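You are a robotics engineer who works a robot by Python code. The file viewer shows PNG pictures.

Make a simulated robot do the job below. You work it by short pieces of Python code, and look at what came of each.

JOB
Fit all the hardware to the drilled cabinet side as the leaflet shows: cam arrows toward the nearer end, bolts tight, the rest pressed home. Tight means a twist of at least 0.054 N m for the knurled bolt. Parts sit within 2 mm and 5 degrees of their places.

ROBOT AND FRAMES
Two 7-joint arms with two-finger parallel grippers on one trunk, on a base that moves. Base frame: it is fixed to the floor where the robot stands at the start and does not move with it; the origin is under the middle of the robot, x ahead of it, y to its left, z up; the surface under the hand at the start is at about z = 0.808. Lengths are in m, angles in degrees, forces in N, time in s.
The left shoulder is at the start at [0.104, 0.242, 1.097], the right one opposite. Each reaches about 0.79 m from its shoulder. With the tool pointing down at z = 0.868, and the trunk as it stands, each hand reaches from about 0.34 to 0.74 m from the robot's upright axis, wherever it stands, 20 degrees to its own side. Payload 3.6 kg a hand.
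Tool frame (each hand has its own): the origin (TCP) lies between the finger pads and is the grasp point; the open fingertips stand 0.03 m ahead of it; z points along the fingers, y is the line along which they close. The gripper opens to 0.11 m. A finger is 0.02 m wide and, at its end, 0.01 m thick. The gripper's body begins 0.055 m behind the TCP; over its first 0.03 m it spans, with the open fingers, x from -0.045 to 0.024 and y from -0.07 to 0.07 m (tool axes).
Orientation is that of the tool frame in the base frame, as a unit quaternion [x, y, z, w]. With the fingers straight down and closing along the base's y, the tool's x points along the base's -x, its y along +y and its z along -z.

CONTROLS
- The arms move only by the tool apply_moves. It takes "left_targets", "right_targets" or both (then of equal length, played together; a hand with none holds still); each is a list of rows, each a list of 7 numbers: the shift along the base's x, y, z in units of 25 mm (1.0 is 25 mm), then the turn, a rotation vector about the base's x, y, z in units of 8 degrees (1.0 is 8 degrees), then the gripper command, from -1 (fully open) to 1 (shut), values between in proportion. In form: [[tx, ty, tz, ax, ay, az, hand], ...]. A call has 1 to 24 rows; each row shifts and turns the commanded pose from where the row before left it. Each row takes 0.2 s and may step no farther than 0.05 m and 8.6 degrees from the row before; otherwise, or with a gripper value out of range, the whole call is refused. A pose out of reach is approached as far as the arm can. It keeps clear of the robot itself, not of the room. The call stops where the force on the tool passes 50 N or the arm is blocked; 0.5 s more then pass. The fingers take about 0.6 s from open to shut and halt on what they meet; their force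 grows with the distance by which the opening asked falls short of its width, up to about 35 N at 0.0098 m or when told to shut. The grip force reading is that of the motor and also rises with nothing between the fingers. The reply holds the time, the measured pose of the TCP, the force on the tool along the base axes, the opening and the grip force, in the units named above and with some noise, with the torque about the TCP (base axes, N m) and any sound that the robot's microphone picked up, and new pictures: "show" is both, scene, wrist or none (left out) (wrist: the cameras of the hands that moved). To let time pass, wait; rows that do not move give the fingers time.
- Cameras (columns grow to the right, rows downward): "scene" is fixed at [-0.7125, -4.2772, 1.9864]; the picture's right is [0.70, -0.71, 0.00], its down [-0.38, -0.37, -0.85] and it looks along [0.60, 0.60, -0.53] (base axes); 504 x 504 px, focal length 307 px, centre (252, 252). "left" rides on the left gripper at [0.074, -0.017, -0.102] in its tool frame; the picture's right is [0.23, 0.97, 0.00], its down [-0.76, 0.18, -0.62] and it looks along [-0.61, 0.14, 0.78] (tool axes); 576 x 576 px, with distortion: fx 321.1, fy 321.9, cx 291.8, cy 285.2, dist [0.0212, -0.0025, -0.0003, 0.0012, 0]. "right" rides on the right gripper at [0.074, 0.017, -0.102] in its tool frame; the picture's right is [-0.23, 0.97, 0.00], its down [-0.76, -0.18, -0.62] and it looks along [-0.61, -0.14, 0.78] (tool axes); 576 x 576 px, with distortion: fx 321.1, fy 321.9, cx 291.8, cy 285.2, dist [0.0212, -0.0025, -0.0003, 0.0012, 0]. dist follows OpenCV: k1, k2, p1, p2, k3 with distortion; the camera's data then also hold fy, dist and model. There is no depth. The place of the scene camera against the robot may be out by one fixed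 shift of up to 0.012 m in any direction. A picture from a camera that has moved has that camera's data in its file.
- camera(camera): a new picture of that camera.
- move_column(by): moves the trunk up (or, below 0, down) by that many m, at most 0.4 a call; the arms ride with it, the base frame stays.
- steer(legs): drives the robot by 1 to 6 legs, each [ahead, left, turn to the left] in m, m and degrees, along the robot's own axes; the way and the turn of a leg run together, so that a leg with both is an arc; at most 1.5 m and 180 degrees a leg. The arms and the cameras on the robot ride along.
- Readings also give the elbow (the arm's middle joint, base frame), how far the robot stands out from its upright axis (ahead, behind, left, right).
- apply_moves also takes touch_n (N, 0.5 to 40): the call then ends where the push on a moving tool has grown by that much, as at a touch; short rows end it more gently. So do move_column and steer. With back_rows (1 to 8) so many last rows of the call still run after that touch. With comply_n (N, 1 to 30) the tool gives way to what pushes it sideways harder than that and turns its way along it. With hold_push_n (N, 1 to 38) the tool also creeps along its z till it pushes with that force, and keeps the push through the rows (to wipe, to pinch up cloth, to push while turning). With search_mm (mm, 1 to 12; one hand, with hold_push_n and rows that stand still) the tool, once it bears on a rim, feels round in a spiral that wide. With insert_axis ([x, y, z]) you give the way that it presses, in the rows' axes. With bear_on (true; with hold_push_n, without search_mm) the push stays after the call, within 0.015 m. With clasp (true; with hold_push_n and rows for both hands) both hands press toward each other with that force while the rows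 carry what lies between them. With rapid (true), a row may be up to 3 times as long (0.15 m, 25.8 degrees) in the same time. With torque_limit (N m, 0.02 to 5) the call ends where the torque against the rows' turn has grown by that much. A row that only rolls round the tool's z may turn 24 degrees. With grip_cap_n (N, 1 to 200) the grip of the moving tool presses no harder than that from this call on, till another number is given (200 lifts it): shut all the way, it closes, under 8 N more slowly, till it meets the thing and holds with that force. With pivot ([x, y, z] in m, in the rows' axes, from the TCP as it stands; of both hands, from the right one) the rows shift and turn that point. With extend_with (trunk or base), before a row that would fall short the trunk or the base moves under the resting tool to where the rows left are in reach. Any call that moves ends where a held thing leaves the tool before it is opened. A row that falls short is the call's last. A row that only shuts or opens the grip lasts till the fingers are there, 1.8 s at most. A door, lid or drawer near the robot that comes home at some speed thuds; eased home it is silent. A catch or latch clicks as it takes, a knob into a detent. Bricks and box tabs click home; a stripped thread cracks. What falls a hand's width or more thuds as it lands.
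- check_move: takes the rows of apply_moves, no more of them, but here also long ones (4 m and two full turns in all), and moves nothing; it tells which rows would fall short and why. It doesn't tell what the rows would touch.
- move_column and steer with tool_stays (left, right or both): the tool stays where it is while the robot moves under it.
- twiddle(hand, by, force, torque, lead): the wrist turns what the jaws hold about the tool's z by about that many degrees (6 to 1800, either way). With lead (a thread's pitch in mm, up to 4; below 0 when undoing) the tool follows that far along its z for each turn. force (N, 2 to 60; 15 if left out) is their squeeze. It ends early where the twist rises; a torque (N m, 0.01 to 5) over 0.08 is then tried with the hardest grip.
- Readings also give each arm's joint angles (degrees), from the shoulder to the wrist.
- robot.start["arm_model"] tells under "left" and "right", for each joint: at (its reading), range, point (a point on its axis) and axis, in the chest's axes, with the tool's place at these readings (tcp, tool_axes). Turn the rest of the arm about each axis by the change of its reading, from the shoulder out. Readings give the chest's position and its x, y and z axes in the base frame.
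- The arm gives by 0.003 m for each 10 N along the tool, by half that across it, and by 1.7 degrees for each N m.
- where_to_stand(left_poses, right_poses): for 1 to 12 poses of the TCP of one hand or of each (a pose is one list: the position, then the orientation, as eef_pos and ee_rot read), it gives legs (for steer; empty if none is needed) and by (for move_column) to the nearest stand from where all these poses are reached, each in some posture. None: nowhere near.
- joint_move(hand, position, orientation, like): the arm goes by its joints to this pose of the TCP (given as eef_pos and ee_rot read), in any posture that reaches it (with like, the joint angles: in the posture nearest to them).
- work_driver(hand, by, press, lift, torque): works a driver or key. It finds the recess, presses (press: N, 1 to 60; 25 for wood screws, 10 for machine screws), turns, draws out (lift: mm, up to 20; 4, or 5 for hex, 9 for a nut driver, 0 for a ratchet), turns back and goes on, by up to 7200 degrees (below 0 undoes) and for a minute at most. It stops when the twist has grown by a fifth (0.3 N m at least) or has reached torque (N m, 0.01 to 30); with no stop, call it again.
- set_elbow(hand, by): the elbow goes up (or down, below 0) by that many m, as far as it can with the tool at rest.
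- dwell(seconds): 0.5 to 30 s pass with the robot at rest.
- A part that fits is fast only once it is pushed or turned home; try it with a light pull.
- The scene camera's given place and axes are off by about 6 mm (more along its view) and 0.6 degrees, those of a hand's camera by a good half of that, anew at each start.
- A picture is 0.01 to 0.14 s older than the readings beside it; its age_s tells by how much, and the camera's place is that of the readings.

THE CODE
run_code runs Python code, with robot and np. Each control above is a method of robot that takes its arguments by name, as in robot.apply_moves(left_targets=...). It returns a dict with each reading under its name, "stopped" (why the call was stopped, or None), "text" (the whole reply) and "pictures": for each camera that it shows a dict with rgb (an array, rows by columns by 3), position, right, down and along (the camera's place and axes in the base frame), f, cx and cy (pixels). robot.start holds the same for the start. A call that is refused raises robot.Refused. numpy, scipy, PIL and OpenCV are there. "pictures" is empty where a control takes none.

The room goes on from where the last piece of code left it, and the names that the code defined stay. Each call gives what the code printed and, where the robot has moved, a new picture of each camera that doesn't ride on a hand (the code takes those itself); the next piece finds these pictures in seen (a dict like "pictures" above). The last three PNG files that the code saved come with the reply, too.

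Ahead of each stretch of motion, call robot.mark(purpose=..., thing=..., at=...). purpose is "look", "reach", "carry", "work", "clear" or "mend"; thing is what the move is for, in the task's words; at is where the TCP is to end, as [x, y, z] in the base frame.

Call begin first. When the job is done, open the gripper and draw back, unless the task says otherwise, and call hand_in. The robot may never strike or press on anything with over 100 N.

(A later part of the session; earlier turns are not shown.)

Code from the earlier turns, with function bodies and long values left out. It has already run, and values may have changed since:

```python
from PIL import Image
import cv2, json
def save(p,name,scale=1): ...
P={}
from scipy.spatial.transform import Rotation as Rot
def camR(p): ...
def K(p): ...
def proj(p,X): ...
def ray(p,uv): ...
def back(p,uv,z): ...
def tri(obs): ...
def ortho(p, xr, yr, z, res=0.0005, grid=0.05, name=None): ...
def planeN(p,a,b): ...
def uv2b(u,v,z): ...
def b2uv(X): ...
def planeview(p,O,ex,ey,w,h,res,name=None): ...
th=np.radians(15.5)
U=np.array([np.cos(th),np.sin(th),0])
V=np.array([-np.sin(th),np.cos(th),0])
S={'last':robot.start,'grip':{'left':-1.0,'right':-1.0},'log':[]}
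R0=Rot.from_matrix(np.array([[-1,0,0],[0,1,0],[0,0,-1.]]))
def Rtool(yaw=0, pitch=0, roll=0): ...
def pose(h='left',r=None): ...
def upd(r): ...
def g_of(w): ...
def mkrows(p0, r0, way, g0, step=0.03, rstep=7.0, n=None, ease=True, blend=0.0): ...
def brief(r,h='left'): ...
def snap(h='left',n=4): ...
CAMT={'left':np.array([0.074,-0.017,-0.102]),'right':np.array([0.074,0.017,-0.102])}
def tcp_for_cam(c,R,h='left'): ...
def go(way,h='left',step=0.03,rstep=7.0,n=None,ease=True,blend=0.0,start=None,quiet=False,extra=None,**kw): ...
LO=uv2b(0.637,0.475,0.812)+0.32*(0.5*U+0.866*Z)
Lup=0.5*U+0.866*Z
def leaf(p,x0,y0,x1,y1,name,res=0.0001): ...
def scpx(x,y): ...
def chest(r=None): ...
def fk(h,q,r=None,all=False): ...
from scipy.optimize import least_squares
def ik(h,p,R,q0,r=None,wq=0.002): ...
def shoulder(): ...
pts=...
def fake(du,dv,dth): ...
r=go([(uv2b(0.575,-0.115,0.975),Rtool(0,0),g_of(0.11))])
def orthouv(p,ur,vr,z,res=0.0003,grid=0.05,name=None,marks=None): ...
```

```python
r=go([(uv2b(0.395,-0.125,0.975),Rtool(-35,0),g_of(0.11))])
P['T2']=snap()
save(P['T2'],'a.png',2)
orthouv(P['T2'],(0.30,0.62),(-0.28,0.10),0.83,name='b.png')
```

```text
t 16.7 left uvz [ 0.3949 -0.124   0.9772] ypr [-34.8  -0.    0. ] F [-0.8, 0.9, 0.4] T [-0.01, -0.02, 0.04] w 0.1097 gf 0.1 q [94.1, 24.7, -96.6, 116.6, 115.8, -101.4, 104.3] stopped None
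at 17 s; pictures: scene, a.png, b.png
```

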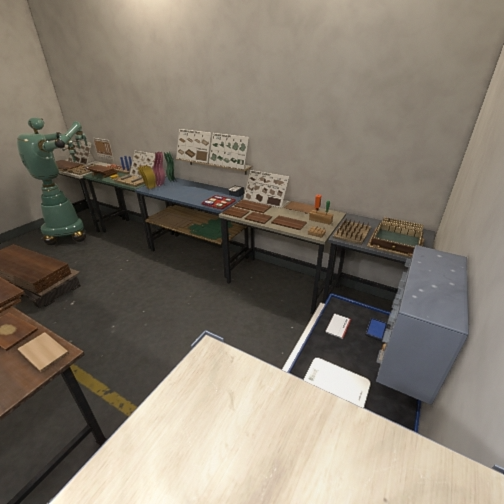

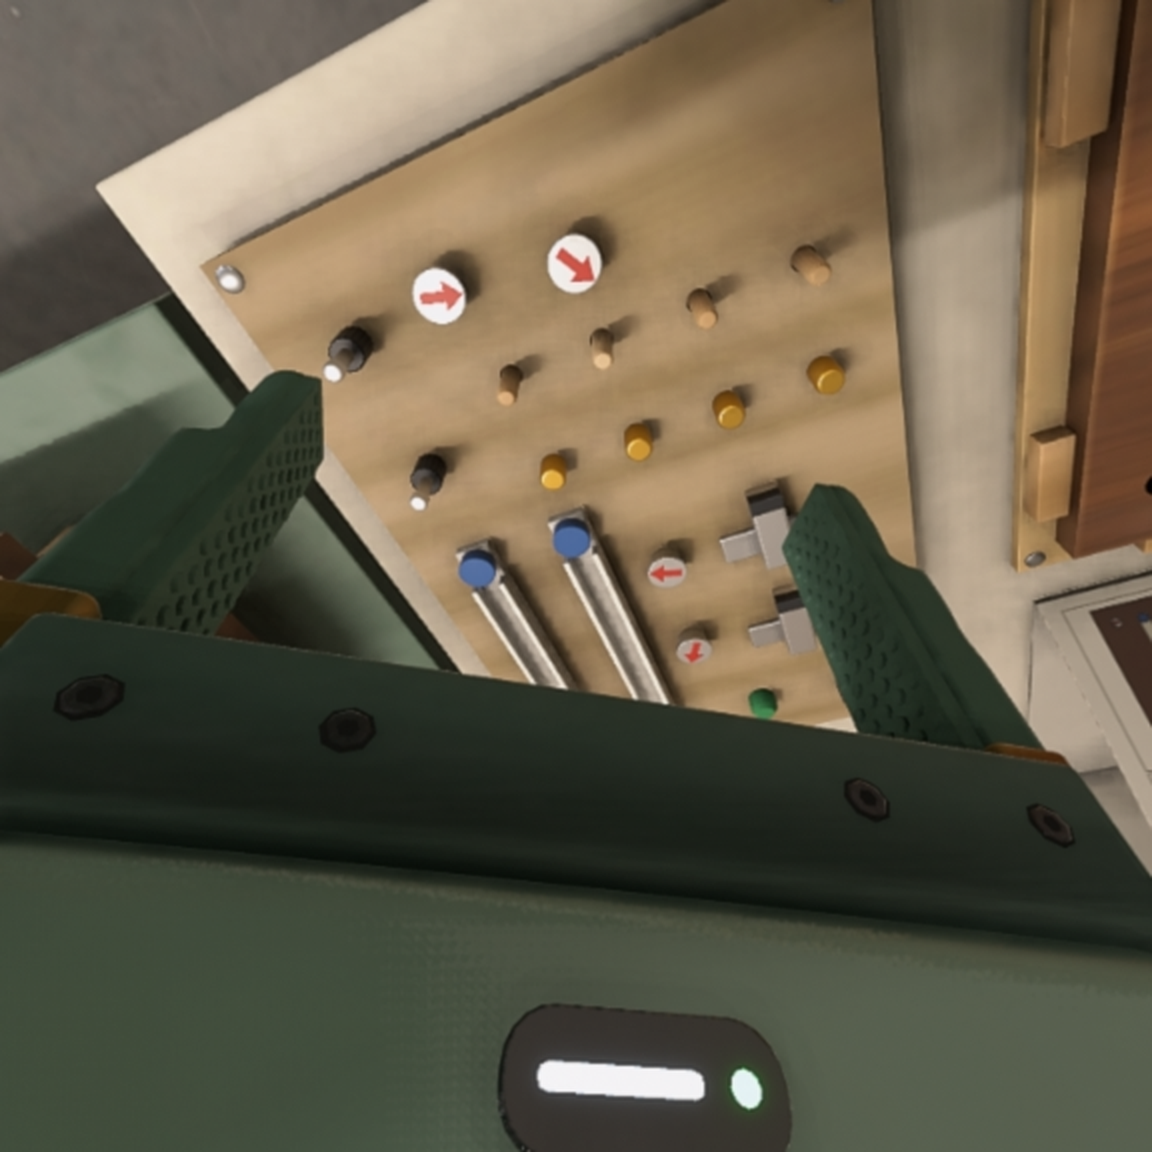

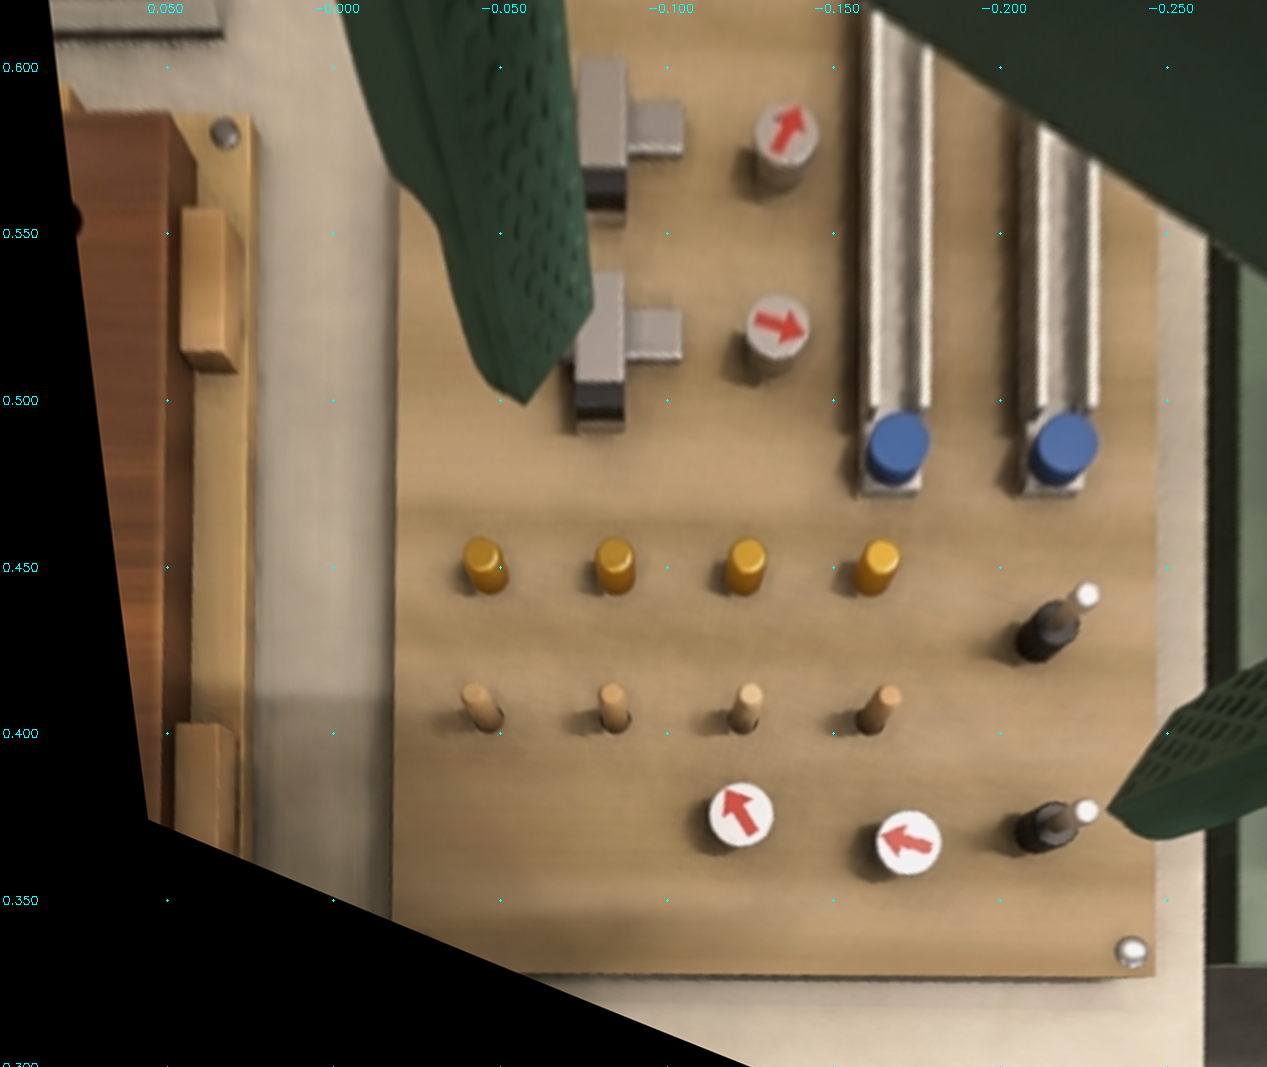

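```python
for k in ['T1','T2']:
    print(k,np.std([x['position'] for x in P[k]['raw']],0)*1000,np.degrees(np.std([x['along'] for x in P[k]['raw']],0)))
def patch(p,X,half,res=0.0002,ex=None,ey=None):
    ex=-V if ex is None else ex; ey=-U if ey is None else ey
    n=int(round(half/res)); a=np.arange(-n,n+1)*res
    A,B=np.meshgrid(a,a); XX=np.array(X)+A.reshape(-1,1)*ex+B.reshape(-1,1)*ey
    uv=proj(p,XX).astype(np.float32)
    return cv2.remap(p['rgb'],uv[:,0].reshape(A.shape),uv[:,1].reshape(A.shape),cv2.INTER_CUBIC),XX.reshape(A.shape+(3,))
from scipy import ndimage as ndi
def blob(p,X,half,score,res=0.0002,rad=None,thr=None):
    # centre of the blob nearest to X, measured in the level plane through X
    im,XX=patch(p,X,half,res); s=score(im.astype(float)); n=s.shape[0]//2
    yy,xx=np.mgrid[-n:n+1,-n:n+1]; rr=np.hypot(xx,yy)*res
    if thr is None:
        hi=np.percentile(s,100-100*0.35*np.pi*rad**2/(2*half)**2); lo=np.median(s); thr=(hi+lo)/2
    m=ndi.binary_fill_holes(s>thr); lab,k=ndi.label(m)
    best=None
    for i in range(1,k+1):
        mm=lab==i; r_=np.sqrt(mm.sum()/np.pi)*res; c=XX[mm].mean(0)
        cost=abs(r_-rad)*3+np.linalg.norm(c-X)
        if best is None or cost<best[0]: best=(cost,c,r_,mm)
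    cnt=max(cv2.findContours(best[3].astype(np.uint8),cv2.RETR_EXTERNAL,cv2.CHAIN_APPROX_NONE)[0],key=len)
    vis=im.copy(); cv2.drawContours(vis,[cnt],-1,(0,255,0),1)
    return best[1],best[2],vis,best[3],im,XX
dark=lambda im:-im.sum(2)
camsc=lambda im:np.maximum(im[...,2]-0.45*im[...,0]+0.0, (im[...,0]-im[...,1])*1.0)
redsc=lambda im:im[...,0]-im[...,1]
def arrow(p,X,half=0.016):
    im,XX=patch(p,X,half,0.00015); s=redsc(im.astype(float)); hi=np.percentile(s,98)
    thr=hi*0.55; lab,k=ndi.label(s>thr); n=s.shape[0]//2
    i=max(range(1,k+1),key=lambda i:(s[lab==i]-thr).sum()); m=lab==i
    pts=b2uv(XX[m])[:,:2]; c=pts.mean(0); w,vv=np.linalg.eigh(np.cov((pts-c).T)); d=vv[:,1]
    a=(pts-c)@d; b=(pts-c)@np.array([-d[1],d[0]])
    if (a*b*b).mean()<0: d=-d
    return XX[m].mean(0),np.degrees(np.arctan2(d[1],d[0])),m.sum()*0.15**2
G=dict(camA=(0.367,-0.171),camB=(0.375,-0.121),camC=(0.522,-0.133),camD=(0.580,-0.136))
OBS={}
for nm,g in G.items():
    for k in ['left0','right0','T1','T2']:
        X=uv2b(*g,0.834); uv=proj(P[k],X)[0]
        if not(10<uv[0]<566 and 10<uv[1]<330): continue
        c,a,ar=arrow(P[k],X); OBS.setdefault(nm+'_ar',{})[k]=proj(P[k],c)[0]
        print(nm,k,np.round(b2uv(c),4),round(a,1),round(ar,1))
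for nm,o in OBS.items():
    X,e=tri([(P[k],v) for k,v in o.items()]); print(nm,np.round(b2uv(X),4),e)
```

```text
T1 [0. 0. 0.] [0. 0. 0.]
T2 [0. 0. 0.] [0. 0. 0.]
camA right0 [ 0.3724 -0.1692  0.834 ] 75.9 68.4
camA T2 [ 0.367  -0.1703  0.834 ] 75.1 63.1
camB right0 [ 0.381  -0.1195  0.834 ] 33.0 70.2
camB T2 [ 0.376  -0.1213  0.834 ] 31.6 65.7
camC left0 [ 0.5214 -0.1335  0.834 ] -107.3 72.3
camC right0 [ 0.5271 -0.1308  0.834 ] -109.0 91.7
camC T1 [ 0.523  -0.1347  0.834 ] -108.9 65.7
camC T2 [ 0.5192 -0.1334  0.834 ] -108.8 81.0
camD left0 [ 0.5806 -0.1354  0.834 ] -29.9 72.3
camD right0 [ 0.5874 -0.1326  0.834 ] -25.6 94.3
camD T1 [ 0.5819 -0.1368  0.834 ] -28.1 66.0
camD T2 [ 0.5773 -0.1357  0.834 ] -27.1 78.0
camA_ar [ 0.3695 -0.1695  0.8351] [array([-1.57, -2.15]), array([2.43, 3.51])]
camB_ar [ 0.3794 -0.1207  0.8291] [array([-1.85, -1.56]), array([2.7 , 2.71])]
camC_ar [ 0.5228 -0.1332  0.8339] [array([1.07, 1.35]), array([-2.79, -1.82]), array([2.32, 0.35]), array([1.33, 2.58])]
camD_ar [ 0.5822 -0.1353  0.8337] [array([0.92, 1.13]), array([-3.02, -2.02]), array([1.9 , 0.74]), array([1.5 , 2.65])]
at 17 s; pictures: none, as the robot has not moved
```

```python
print(np.abs(P['T2']['raw'][0]['rgb'].astype(float)-P['T2']['raw'][1]['rgb']).mean(), P['T2']['position'], pose()[0]+pose()[1].apply(CAMT['left']), [x['age_s'] for x in P['T2']['raw']])
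# gripper mask for the left camera (open fingers)
GM=np.zeros((576,576),np.uint8)
cv2.fillPoly(GM,[np.array([(0,270),(80,205),(135,175),(172,180),(172,240),(120,310),(410,345),(382,275),(400,232),(435,235),(470,275),(576,375),(576,576),(0,576)])],1)
def visible(k,X,mg=6):
    uv=proj(P[k],X); ok=(uv[:,0]>mg)&(uv[:,0]<575-mg)&(uv[:,1]>mg)&(uv[:,1]<575-mg)
    for i in np.where(ok)[0]:
        x,y=int(uv[i,0]),int(uv[i,1]); ok[i]=GM[y,x]==0 if k!='right0' else GM[y,575-x]==0
    return ok
def match(kref,k,X,ex,ey,half,res,search):
    cs=[X+ex*a*half+ey*b*half for a in(-1,0,1) for b in(-1,0,1)]
    if not(visible(kref,cs).all() and visible(k,cs).all()): return None
    A,_=patch(P[kref],X,half,res,ex,ey); B,XX=patch(P[k],X,half+search,res,ex,ey)
    A=cv2.GaussianBlur(A,(0,0),2).astype(np.float32); B=cv2.GaussianBlur(B,(0,0),2).astype(np.float32)
    m=cv2.matchTemplate(B,A,cv2.TM_CCOEFF_NORMED); _,mx,_,(x,y)=cv2.minMaxLoc(m)
    if mx<0.9 or x in(0,m.shape[1]-1) or y in(0,m.shape[0]-1): return None
    dx=0.5*(m[y,x-1]-m[y,x+1])/(m[y,x-1]-2*m[y,x]+m[y,x+1]); dy=0.5*(m[y-1,x]-m[y+1,x])/(m[y-1,x]-2*m[y,x]+m[y+1,x])
    n=m.shape[0]//2
    return proj(P[k],X+ex*(x+dx-n)*res+ey*(y+dy-n)*res)[0]
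cnt=0
for kref,others in [('L1',['left0','L2','T1','L3']),('L2',['L3'])]:
    im=planeview(P[kref],LO,-V,-Lup,0.43,0.33,0.0004)
    cs=cv2.goodFeaturesToTrack(cv2.GaussianBlur(cv2.cvtColor(im,cv2.COLOR_RGB2GRAY),(0,0),2),200,0.02,30,blockSize=11).reshape(-1,2)
    for x,y in cs:
        X=LO-V*x*0.0004-Lup*y*0.0004; o={}
        for k in others:
            uv=match(kref,k,X,-V,-Lup,0.008,0.0002,0.005)
            if uv is not None: o[k]=uv
        if o: o[kref]=proj(P[kref],X)[0]; OBS['lf%d'%cnt]=o; cnt+=1
from collections import Counter
print(Counter(k for o in OBS.values() for k in o))
# manual / blob features
def addblob(nm,g,score,rad,half,keys):
    vs=[]
    for k in keys:
        X=uv2b(*g)
        if not visible(k,[X])[0]: continue
        c,r_,vis,*_=blob(P[k],X,half,score,rad=rad); OBS.setdefault(nm,{})[k]=proj(P[k],c)[0]; vs.append(cv2.resize(vis,(160,160)))
        print(nm,k,np.round(b2uv(c),4),round(r_*2000,1))
    return vs
ks=['left0','right0','T1','T2']; vs=[]
vs+=addblob('hFR',(0.558,0.083,0.833),dark,0.0075,0.017,ks[:3])
blue=lambda im:im[...,2]-im[...,0]
vs+=addblob('bl1',(0.485,-0.168,0.835),blue,0.009,0.018,['right0','T2'])
vs+=addblob('bl2',(0.485,-0.218,0.835),blue,0.009,0.018,['right0','T2'])
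green=lambda im:im[...,1]-im[...,0]
vs+=addblob('bump',(0.644,-0.111,0.829),green,0.008,0.018,['right0','T1','T2'])
grey=lambda im:im[...,2]/(im[...,0]+1)
vs+=addblob('s1',(0.596,0.028,0.817),grey,0.0045,0.010,ks)
vs+=addblob('s2',(0.677,-0.027,0.822),grey,0.0045,0.010,['left0','T1'])
vs+=addblob('s3',(0.337,-0.243,0.822),grey,0.0045,0.010,['right0','T2'])
while len(vs)%9: vs.append(vs[0]*0)
Image.fromarray(np.vstack([np.hstack(vs[i:i+9]) for i in range(0,len(vs),9)])).save('a.png')
```

```text
3.477253729423868 [ 0.338  -0.0075  1.0777] [ 0.33824573 -0.00543518  1.0792    ] [0.081, 0.081, 0.081, 0.081]
Counter({'L1': 33, 'left0': 30, 'L2': 5, 'right0': 4, 'T2': 4, 'T1': 2})
hFR left0 [0.5573 0.0897 0.833 ] 14.2
hFR right0 [0.5602 0.0893 0.833 ] 14.2
hFR T1 [0.5595 0.0789 0.833 ] 14.2
bl1 right0 [ 0.4912 -0.1661  0.835 ] 19.1
bl1 T2 [ 0.4834 -0.1681  0.835 ] 18.2
bl2 right0 [ 0.4913 -0.2159  0.835 ] 19.2
bl2 T2 [ 0.4832 -0.2172  0.835 ] 18.2
bump right0 [ 0.6511 -0.1066  0.829 ] 17.7
bump T1 [ 0.6453 -0.1122  0.829 ] 17.0
s1 left0 [0.603  0.0236 0.817 ] 7.9
s1 right0 [0.5926 0.0262 0.817 ] 5.0
s1 T1 [0.5962 0.0216 0.817 ] 13.8
s1 T2 [0.602  0.0295 0.817 ] 9.4
s2 left0 [ 0.6759 -0.0238  0.822 ] 7.4
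s2 T1 [ 0.677  -0.0275  0.822 ] 7.2
s3 right0 [ 0.3404 -0.2448  0.822 ] 7.8
s3 T2 [ 0.3346 -0.2443  0.822 ] 8.8
at 17 s; pictures: a.png
```

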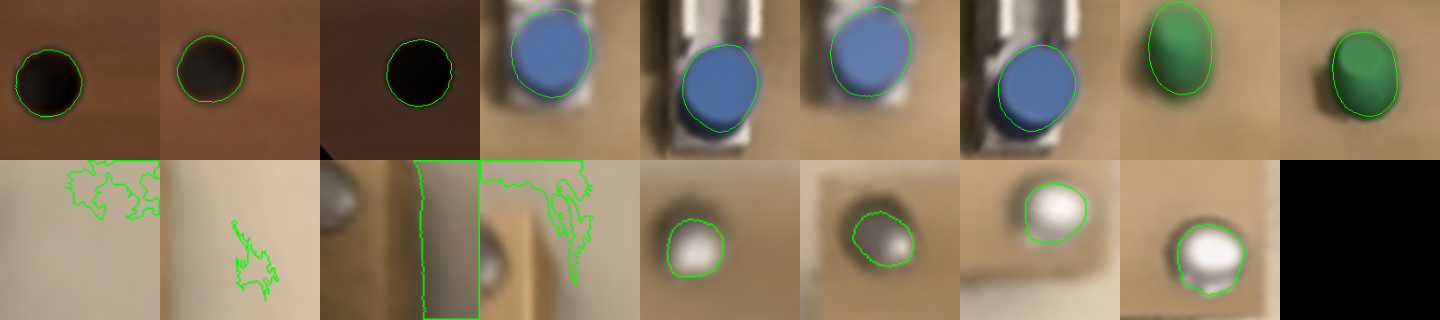

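```python
p=P['left0']; t0,r0=pose('left',robot.start)
print('cam in tool',r0.inv().apply(p['position']-t0), (r0.inv().as_matrix()@camR(p).T).T)
p=P['right0']; t0r,r0r=pose('right',robot.start)
print('cam in tool',r0r.inv().apply(p['position']-t0r), (r0r.inv().as_matrix()@camR(p).T).T)
CT=r0.inv().apply(P['left0']['position']-t0); CR=Rot.from_matrix(r0.inv().as_matrix()@camR(P['left0']).T)
def tool_of(p):
    R=Rot.from_matrix(camR(p).T)*CR.inv(); return p['position']-R.apply(CT),R
def ypr(q): return (Rot.from_euler('z',-th)*q*R0.inv()).as_euler('ZYX',degrees=True)*[1,-1,1]
for k in ['L1','L2','L3','T1','T2']:
    t,R=tool_of(P[k]); print(k,np.round(b2uv(t),4),np.round(ypr(R),2))
r=upd(robot.dwell(seconds=0.5)); brief(r); print(r['left_eef_pos'],r['left_ee_rot'])
p=snap(n=1); t,R=tool_of(p); print(np.round(b2uv(t),4),np.round(ypr(R),2),p['age_s'])
```

```text
cam in tool [ 0.07495912 -0.01895202 -0.10096317] [[ 0.22814483  0.9736442  -0.00215643]
 [-0.76194335  0.17717303 -0.62301059]
 [-0.60619053  0.14377814  0.7822468 ]]
cam in tool [ 0.07336465  0.01774676 -0.1025    ] [[-0.22864734  0.97344465  0.0011    ]
 [-0.76114548 -0.17802265 -0.6237    ]
 [-0.60701439 -0.14341431  0.7817    ]]
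L1 [0.6312 0.2539 1.006 ] [-6.27 27.82 -0.09]
L2 [0.671  0.2557 1.0943] [-6.11 52.28  0.37]
L3 [ 0.6741 -0.0424  1.057 ] [-1.376e+01  5.179e+01 -3.000e-02]
T1 [ 0.5739 -0.1143  0.9743] [-0.04 -0.01 -0.14]
T2 [ 0.3957 -0.1252  0.9766] [-35.05  -0.07  -0.13]
t 17.2 left uvz [ 0.3949 -0.124   0.9771] ypr [-34.8  -0.    0. ] F [0.5, 0.0, -0.7] T [-0.02, -0.02, 0.0] w 0.1097 gf 0.2 q [94.1, 24.7, -96.6, 116.5, 115.8, -101.4, 104.3] stopped None
[0.4137, -0.0139, 0.9771] [0.168, 0.986, 0.0, 0.0]
[ 0.3958 -0.1252  0.9765] [-35.05  -0.07  -0.13] 0.092
at 17 s; pictures: scene
```

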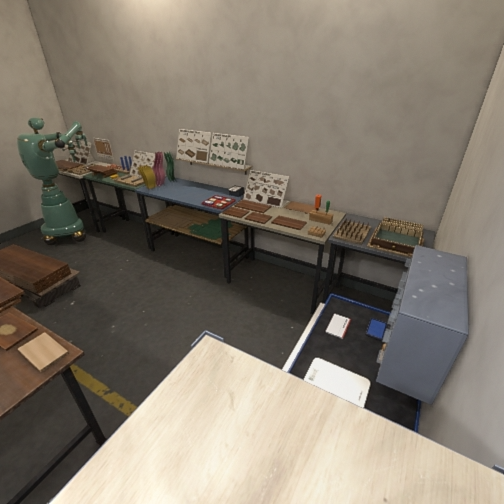

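```python
RD={'left0':pose('left',robot.start),'right0':pose('right',robot.start),
'L1':(uv2b(0.6309,0.2538,1.0071),Rtool(-6.2,27.7,-0.1)),'L2':(uv2b(0.6713,0.2538,1.0933),Rtool(-6.1,52.3,0.4)),
'L3':(uv2b(0.6744,-0.0449,1.0568),Rtool(-13.7,51.8,0)),'T1':(uv2b(0.5744,-0.1154,0.9734),Rtool(0,0,0.1)),'T2':pose()}
for nm in ['s1','s2','s3','bump','bl1','bl2']: OBS.pop(nm,None)
def man(nm,**kw): OBS[nm]={k:np.array(v)/2-0.25 for k,v in kw.items()}
man('s1',left0=(434,418),right0=(1003,376),T1=(905,454),T2=(1035,559))
man('s2',left0=(354,526),T1=(709,566))
man('s3',right0=(427,230),T2=(230,279))
man('pc',left0=(443,414),right0=(1031,362),T1=(957,459),T2=(1075,557))
man('pin1',left0=(180,148),right0=(821,241),T2=(828,378))
man('pin2',left0=(95,151),right0=(757,277),T2=(731,415))
man('dw1',left0=(121,20),right0=(800,162),T2=(818,273))
man('dw2',left0=(26,24),right0=(732,206),T2=(706,317))
man('b1',right0=(500,276),T2=(332,373)); man('b2',right0=(552,364),T2=(418,502))
man('tc',right0=(343,185),T2=(97,187))
MAN={'s1','s2','s3','pc','pin1','pin2','dw1','dw2','b1','b2','tc'}
# more leaflet matches with a larger search
for nm in [n for n in OBS if n.startswith('lf')]: OBS.pop(nm)
cnt=0
for kref,others in [('L1',['left0','L2','T1','L3']),('L2',['L3'])]:
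    im=planeview(P[kref],LO,-V,-Lup,0.43,0.33,0.0004)
    cs=cv2.goodFeaturesToTrack(cv2.GaussianBlur(cv2.cvtColor(im,cv2.COLOR_RGB2GRAY),(0,0),2),300,0.01,22,blockSize=11).reshape(-1,2)
    for x,y in cs:
        X=LO-V*x*0.0004-Lup*y*0.0004; o={}
        for k in others:
            uv=match(kref,k,X,-V,-Lup,0.007,0.0002,0.009)
            if uv is not None: o[k]=uv
        if o: o[kref]=proj(P[kref],X)[0]; OBS['lf%d'%cnt]=o; cnt+=1
print(Counter(k for o in OBS.values() for k in o))
def corrected(k,x,mode):
    p=dict(P[k]); h='right' if k.startswith('right') else 'left'; d=x[6:12] if h=='right' else x[:6]
    if mode=='rd' and h=='left':
        t,R=RD[k]; pos=t+R.apply(CT); Rc=(R*CR)
    else: pos=p['position']; Rc=Rot.from_matrix(camR(p).T)
    p['position']=pos+Rc.apply(d[:3]*1e-3); M=(Rc*Rot.from_rotvec(np.radians(d[3:6]))).as_matrix()
    p['right'],p['down'],p['along']=M.T
    return p
from scipy.sparse import lil_matrix
def BA(mode,verbose=True):
    names=[n for n in OBS if len(OBS[n])>1]; keys=sorted({k for n in names for k in OBS[n]})
    X0=np.array([tri([(P[k],v) for k,v in OBS[n].items()])[0] for n in names])
    idx={k:[i for i,n in enumerate(names) if k in OBS[n]] for k in keys}
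    ob={k:np.array([OBS[names[i]][k] for i in idx[k]]) for k in keys}
    wt={k:np.array([1/0.7 if names[i] in MAN else 1/0.35 for i in idx[k]])[:,None] for k in keys}
    def f(x):
        X=X0+x[12:].reshape(-1,3)*1e-3
        return np.concatenate([((proj(corrected(k,x,mode),X[idx[k]])-ob[k])*wt[k]).ravel() for k in keys]+[x[:12]/np.array([3,3,3,.35,.35,.35]*2)])
    s=least_squares(f,np.zeros(12+X0.size),loss='soft_l1')
    X=X0+s.x[12:].reshape(-1,3)*1e-3
    cov=np.linalg.pinv(s.jac.T@s.jac)
    if verbose:
        print(mode,'cost',round(s.cost,1),'n',len(s.fun),np.round(s.x[:12],2),'sd',np.round(np.sqrt(np.diag(cov))[:6],2))
        print({k:round(float(np.sqrt(np.mean((proj(corrected(k,s.x,mode),X[idx[k]])-ob[k])**2))),2) for k in keys})
    return s.x[:12],dict(zip(names,X))
x1,X1=BA('cam'); x2,X2=BA('rd')
for n in X1:
    if not n.startswith('lf'): print(n,np.round(b2uv(X1[n]),4),np.round(b2uv(X2[n]),4))
```

```text
Counter({'left0': 47, 'L1': 45, 'right0': 15, 'T2': 14, 'L2': 9, 'T1': 6, 'L3': 1})
cam cost 102.2 n 286 [ 1.53 10.75 -5.28  0.47  0.44 -0.21 -0.74  5.2  -3.32  0.32  0.    0.15] sd [1.06 2.13 0.85 0.2  0.11 0.08]
{'L1': 0.97, 'L2': 0.38, 'L3': 0.56, 'T1': 0.59, 'T2': 0.47, 'left0': 0.15, 'right0': 0.51}
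rd cost 45.9 n 286 [ 1.1   8.38 -3.11  0.    0.52 -0.08 -0.05  3.72 -2.02  0.15  0.01  0.25] sd [1.16 1.31 0.71 0.16 0.09 0.05]
{'L1': 0.25, 'L2': 0.25, 'L3': 0.03, 'T1': 0.47, 'T2': 0.45, 'left0': 0.21, 'right0': 0.56}
camA_ar [ 0.3712 -0.1686  0.8452] [ 0.3728 -0.1685  0.84  ]
camB_ar [ 0.3796 -0.1197  0.8464] [ 0.3817 -0.1192  0.8386]
camC_ar [ 0.5259 -0.1314  0.8406] [ 0.5279 -0.1311  0.8377]
camD_ar [ 0.5859 -0.1332  0.8397] [ 0.5879 -0.1329  0.8375]
hFR [0.5631 0.0918 0.8331] [0.5654 0.0923 0.8311]
s1 [0.607  0.0486 0.8167] [0.6092 0.0493 0.8151]
s2 [ 0.6828 -0.0206  0.8266] [ 0.6852 -0.0204  0.8247]
s3 [ 0.3398 -0.2425  0.832 ] [ 0.3413 -0.2428  0.8273]
pc [0.5968 0.0593 0.833 ] [0.5987 0.0601 0.8318]
pin1 [ 0.4566 -0.0421  0.8373] [ 0.4584 -0.0409  0.8345]
pin2 [ 0.4567 -0.0818  0.8393] [ 0.4586 -0.0808  0.8362]
dw1 [ 0.4115 -0.0423  0.8474] [ 0.4133 -0.0412  0.8442]
dw2 [ 0.4118 -0.0822  0.848 ] [ 0.4136 -0.0813  0.8442]
b1 [ 0.376  -0.2109  0.8664] [ 0.3774 -0.211   0.8621]
b2 [ 0.4339 -0.2109  0.8649] [ 0.4358 -0.2108  0.8611]
tc [ 0.2982 -0.2768  0.8131] [ 0.2995 -0.2776  0.8074]
at 17 s; pictures: none, as the robot has not moved
```

```python
def toolcam(d):
    p={k:P['left0'][k] for k in ['f','fy','cx','cy','dist']}
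    p['position']=CT+CR.apply(np.array(d[:3])*1e-3); M=(CR*Rot.from_rotvec(np.radians(d[3:6]))).as_matrix(); p['right'],p['down'],p['along']=M.T
    return p
print(toolcam(x2)['position'])
avg=np.mean([P[k]['rgb'].astype(float) for k in ['L1']],0)
def crop(rgb,x0,y0,w,h,s,pts=(),gamma=1.0):
    im=(255*(rgb[y0:y0+h,x0:x0+w]/255.)**gamma).astype(np.uint8)
    im=cv2.resize(im,None,fx=s,fy=s,interpolation=cv2.INTER_CUBIC)
    for uvs,col in pts:
        for u,v in np.atleast_2d(uvs): cv2.drawMarker(im,(int(round((u-x0+.5)*s-.5)),int(round((v-y0+.5)*s-.5))),col,cv2.MARKER_CROSS,9,1)
    return im
tp_=np.array([[x,y,0.03] for y in(-0.05485,0.05485) for x in(-0.01,0,0.01)])
pts=[(proj(toolcam(np.zeros(6)),tp_),(255,0,0)),(proj(toolcam(x2),tp_),(255,255,0))]
Image.fromarray(np.hstack([crop(avg,100,165,90,100,8,pts,0.6),crop(avg,370,215,90,100,8,pts,0.6)])).save('a.png')
```

```text
[ 0.07070996 -0.01683978 -0.10862435]
at 17 s; pictures: a.png
```

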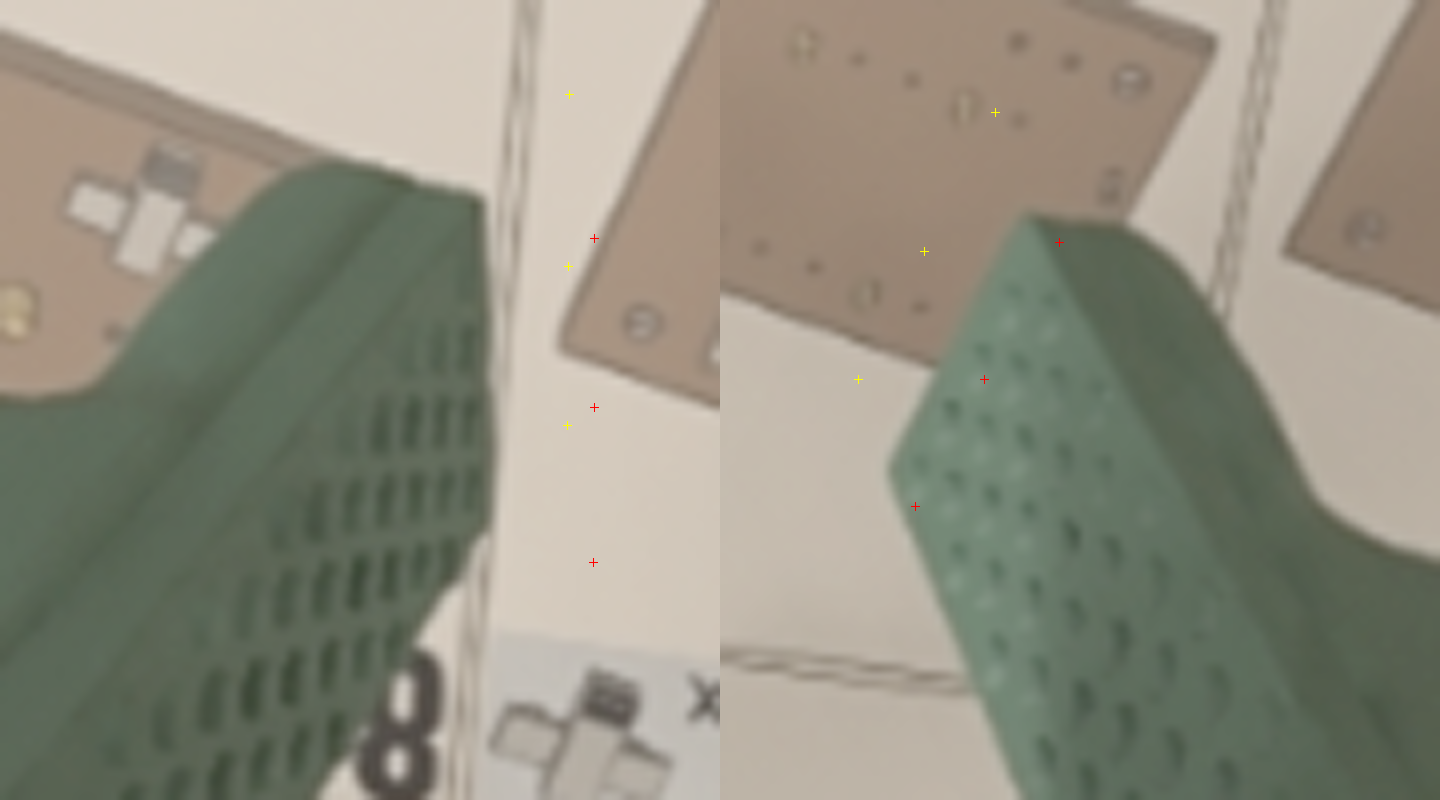

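```python
def shot(k,n=3):
    P[k]=snap(n=n); RD[k]=pose(); P[k]['w']=S['last']['left_width']; return P[k]
tgt=uv2b(0.378,-0.120,0.895)
robot.mark(purpose='reach',thing='cam',at=list(map(float,uv2b(0.378,-0.120,0.86))))
r=go([(tgt,Rtool(-35),g_of(0.034))],step=0.025)
shot('c1a'); save(P['c1a'],'a.png',2)
Image.fromarray(crop(P['c1a']['rgb'],180,130,200,180,6,gamma=0.7)).save('b.png')
```

```text
t 18.7 left uvz [ 0.3799 -0.1211  0.8944] ypr [-34.8  -0.1  -0.1] F [0.5, -0.3, -0.3] T [0.02, -0.02, -0.01] w 0.0335 gf 0.0 q [83.5, 23.7, -101.3, 114.7, 100.9, -96.2, 103.5] stopped None
at 19 s; pictures: scene, a.png, b.png
```

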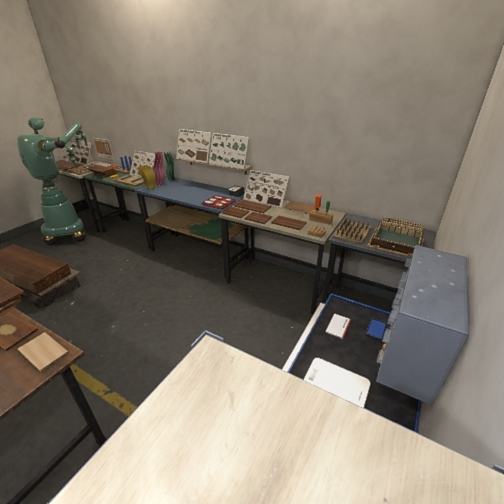

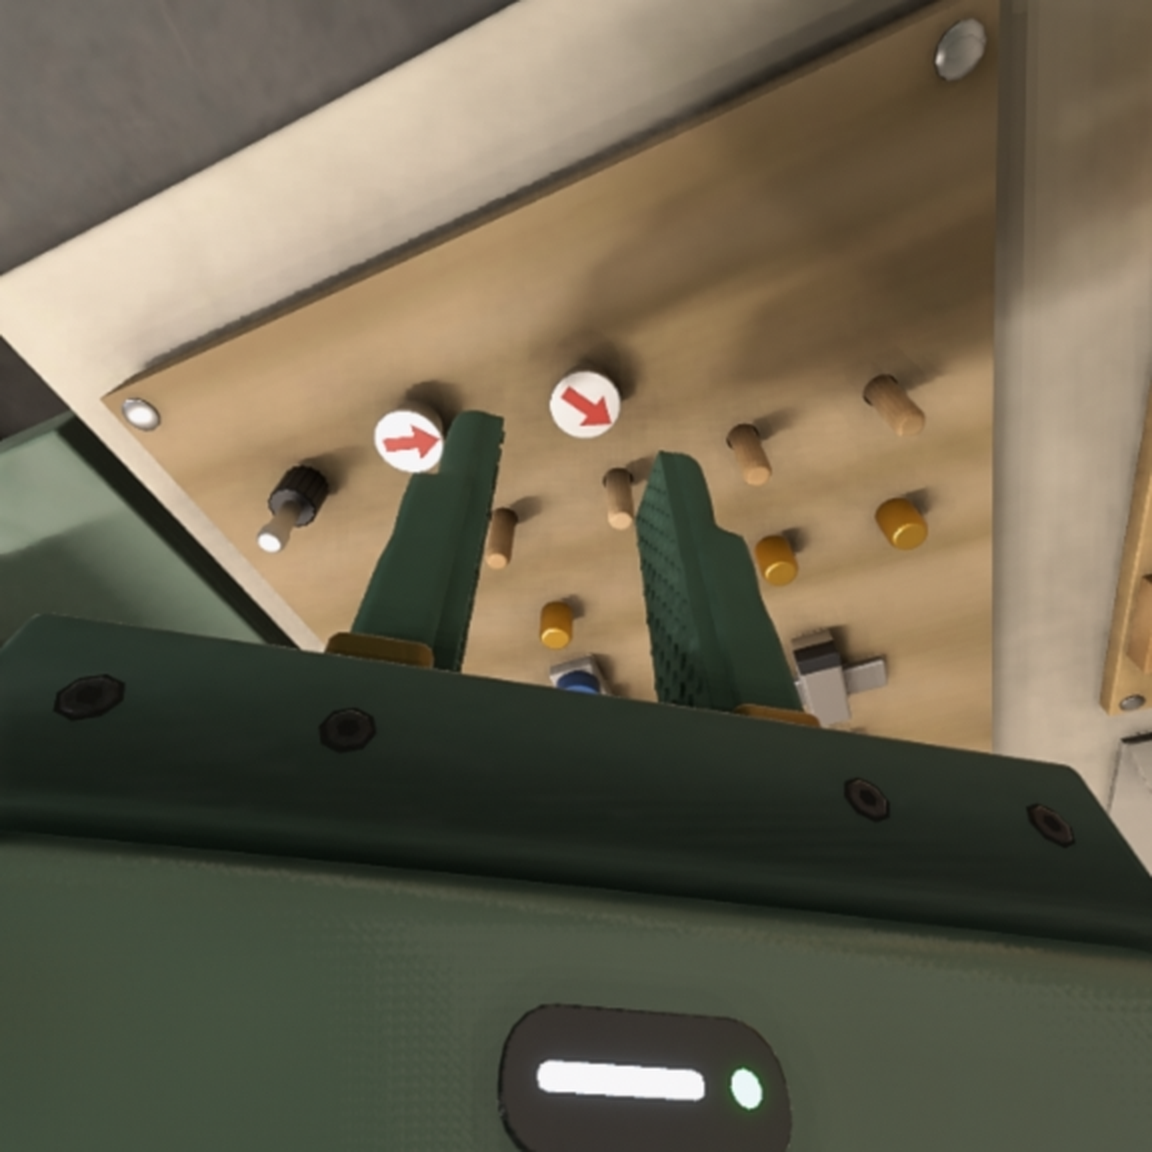

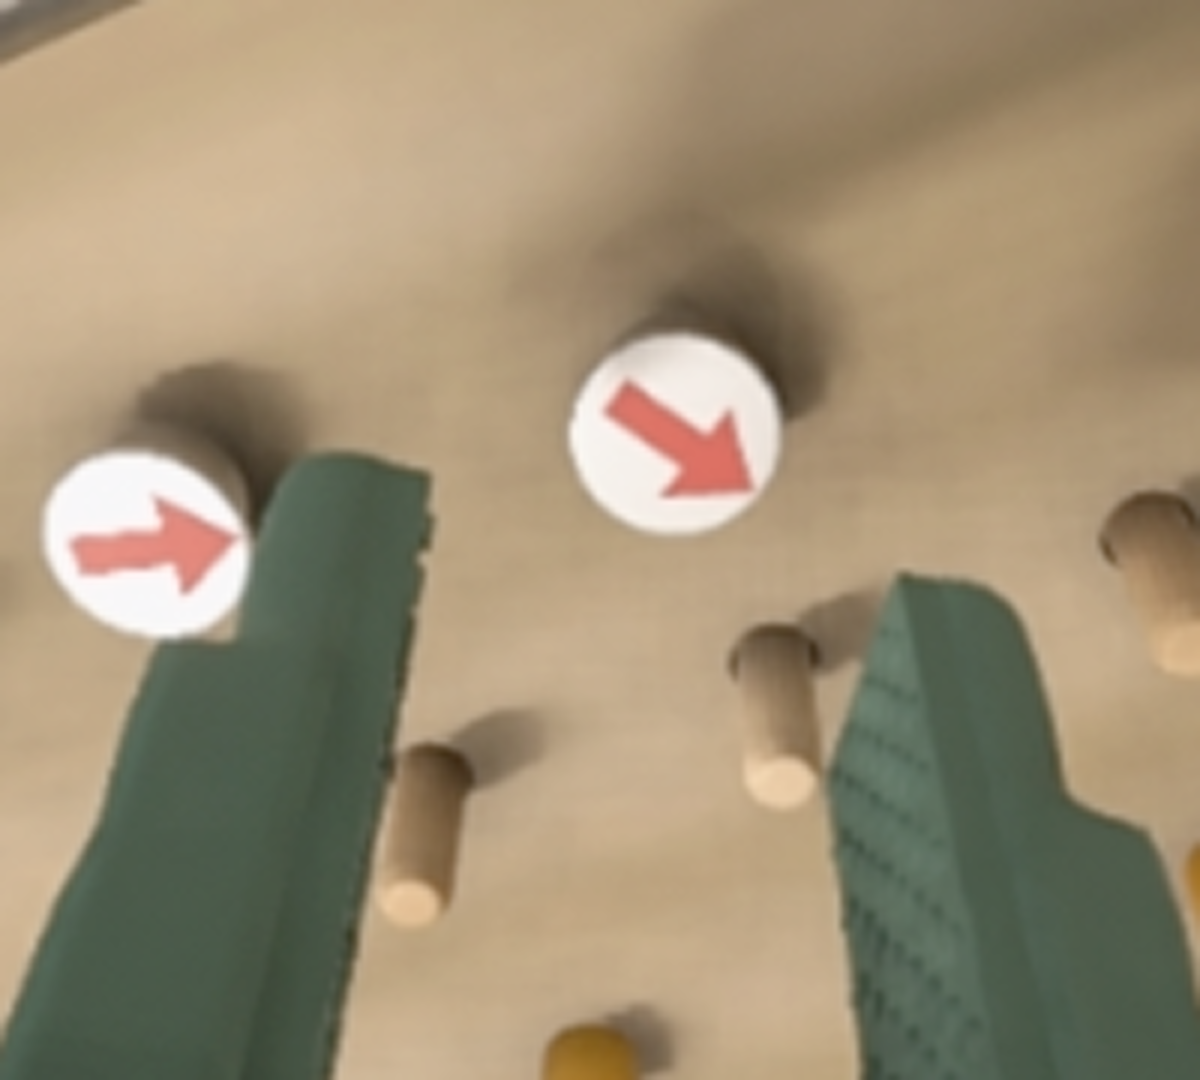

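```python
FING=[(0.1097,-1,1,(160.1,189.3)),(0.1097,-1,-1,(160.8,230.4)),(0.1097,1,1,(408.1,241.2)),(0.1097,1,-1,(390.6,273.3)),
      (0.0335,-1,1,(251.25,208.6)),(0.0335,1,1,(329.9,225.1)),(0.0335,1,-1,(317.9,259.25))]
def add(nm,**kw):
    for k,v in kw.items(): OBS.setdefault(nm,{})[k]=np.array(v)/2-0.25
    MAN.add(nm)
add('s3',c1a=(140,413)); add('s1',c1a=(1131,702)); add('b1',c1a=(269,542)); add('dw1',c1a=(909,423)); add('dw2',c1a=(758,474))
add('pin1',c1a=(907,531)); add('pin2',c1a=(780,570))
add('dw3',right0=(667,247),T2=(602,359),c1a=(621,520)); add('dw4',right0=(605,282),T2=(506,397),c1a=(497,561))
add('trc',right0=(411,219),T2=(201,266),c1a=(103,398))
for nm,g in [('camA',(0.370,-0.170)),('camB',(0.379,-0.120))]:
    c,a,ar=arrow(P['c1a'],uv2b(*g,0.836)); OBS[nm+'_ar']['c1a']=proj(P['c1a'],c)[0]; print(nm,b2uv(c),a,ar)
def BA(verbose=True,x0=None):
    mode='rd'
    names=[n for n in OBS if len(OBS[n])>1]; keys=sorted({k for n in names for k in OBS[n]})
    X0=np.array([tri([(corrected(k,x2,mode),v) for k,v in OBS[n].items()])[0] for n in names])
    idx={k:[i for i,n in enumerate(names) if k in OBS[n]] for k in keys}
    ob={k:np.array([OBS[names[i]][k] for i in idx[k]]) for k in keys}
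    wt={k:np.array([1/0.7 if names[i] in MAN else 1/0.3 for i in idx[k]])[:,None] for k in keys}
    def fres(x):
        hx,g,dz=x[12:15]*1e-3
        pts=np.array([[sx*(0.01+hx),sy*(w+g)/2,0.03+dz] for w,sy,sx,_ in FING])
        return proj(toolcam(x),pts)-np.array([f_[3] for f_ in FING])
    def f(x):
        X=X0+x[15:].reshape(-1,3)*1e-3
        return np.concatenate([((proj(corrected(k,x,mode),X[idx[k]])-ob[k])*wt[k]).ravel() for k in keys]+[x[:12]/np.array([3,3,3,.35,.35,.35]*2),fres(x).ravel()/0.4,x[12:15]/np.array([1,3,0.5])])
    s=least_squares(f,np.zeros(15+X0.size),loss='soft_l1')
    X=X0+s.x[15:].reshape(-1,3)*1e-3
    cov=np.linalg.pinv(s.jac.T@s.jac)
    if verbose:
        print('cost',round(s.cost,1),'n',len(s.fun),np.round(s.x[:15],2),'sd',np.round(np.sqrt(np.diag(cov))[:6],2))
        print({k:round(float(np.sqrt(np.mean((proj(corrected(k,s.x,mode),X[idx[k]])-ob[k])**2))),2) for k in keys})
        print('finger res',np.round(fres(s.x),1).tolist(),'cam',toolcam(s.x)['position'])
    return s.x[:15],dict(zip(names,X))
xc,XW=BA()
for n in XW:
    if not n.startswith('lf'): print(n,np.round(b2uv(XW[n]),4))
```

```text
camA [ 0.36570593 -0.16686074  0.836     ] 75.24940312575693 62.82
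camB [ 0.37430004 -0.11865016  0.836     ] 32.07768714865713 63.36
cost 89.7 n 339 [ 2.77  2.41 -0.39 -0.56  0.28  0.04  2.08  0.74  0.23  0.15 -0.21  0.26
 -0.44  2.25 -3.37] sd [0.18 0.94 0.6  0.12 0.06 0.05]
{'L1': 0.38, 'L2': 0.29, 'L3': 0.47, 'T1': 0.79, 'T2': 0.4, 'c1a': 0.4, 'left0': 0.2, 'right0': 0.69}
finger res [[0.0, -0.5], [0.3, -1.7], [-0.2, 0.4], [0.0, 0.2], [-0.0, -0.2], [-0.0, 0.1], [0.1, 0.2]] cam [ 0.07398804 -0.0158801  -0.10277787]
camA_ar [ 0.3727 -0.1677  0.8337]
camB_ar [ 0.3817 -0.118   0.8332]
camC_ar [ 0.5274 -0.1302  0.8343]
camD_ar [ 0.587  -0.1322  0.8346]
hFR [0.5657 0.0927 0.8266]
s1 [0.6092 0.0497 0.8113]
s2 [ 0.6846 -0.0205  0.8216]
s3 [ 0.3408 -0.2427  0.8204]
pc [0.5987 0.0601 0.8278]
pin1 [ 0.4585 -0.0399  0.8307]
pin2 [ 0.4585 -0.0799  0.832 ]
dw1 [ 0.4135 -0.0399  0.8403]
dw2 [ 0.4136 -0.0799  0.8404]
b1 [ 0.3777 -0.2119  0.8526]
b2 [ 0.4356 -0.2104  0.8558]
tc [ 0.2987 -0.2779  0.7999]
dw3 [ 0.4128 -0.1202  0.8432]
dw4 [ 0.4124 -0.1599  0.8442]
trc [ 0.3332 -0.2484  0.8212]
at 19 s; pictures: none, as the robot has not moved
```

```python
def C(k): return corrected(k,xc,'rd')
def ring(X,r,n=24,z=None):
    a=np.linspace(0,2*np.pi,n,endpoint=False); X=np.array(X,float)
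    return X+np.c_[r*np.cos(a),r*np.sin(a),0*a]
def zoom(k,X,half=25,s=12,pts=(),gamma=0.7):
    p=C(k); u,v=proj(p,X)[0]; x0=int(np.clip(u-half,0,576-2*half)); y0=int(np.clip(v-half,0,576-2*half))
    im=crop(p['rgb'],x0,y0,2*half,2*half,s,gamma=gamma)
    for Xs,col in pts:
        for a,b in proj(p,Xs): cv2.circle(im,(int(round((a-x0+.5)*s-.5)),int(round((b-y0+.5)*s-.5))),1,col,-1)
    return im[::-1,::-1].copy()
ims=[zoom('T2',XW['camC_ar'],20,15),zoom('T2',XW['camD_ar'],20,15),zoom('c1a',XW['camA_ar'],30,10),zoom('c1a',XW['b1']-[0,0,0.015],30,10)]
Image.fromarray(np.vstack([np.hstack(ims[:2]),np.hstack(ims[2:])])).save('a.png')
leaf(P['L2'],620,188,720,255,'b.png',0.00004)
leaf(P['L2'],300,462,400,530,'c.png',0.00004)
```

```text
at 19 s; pictures: a.png, b.png, c.png
```

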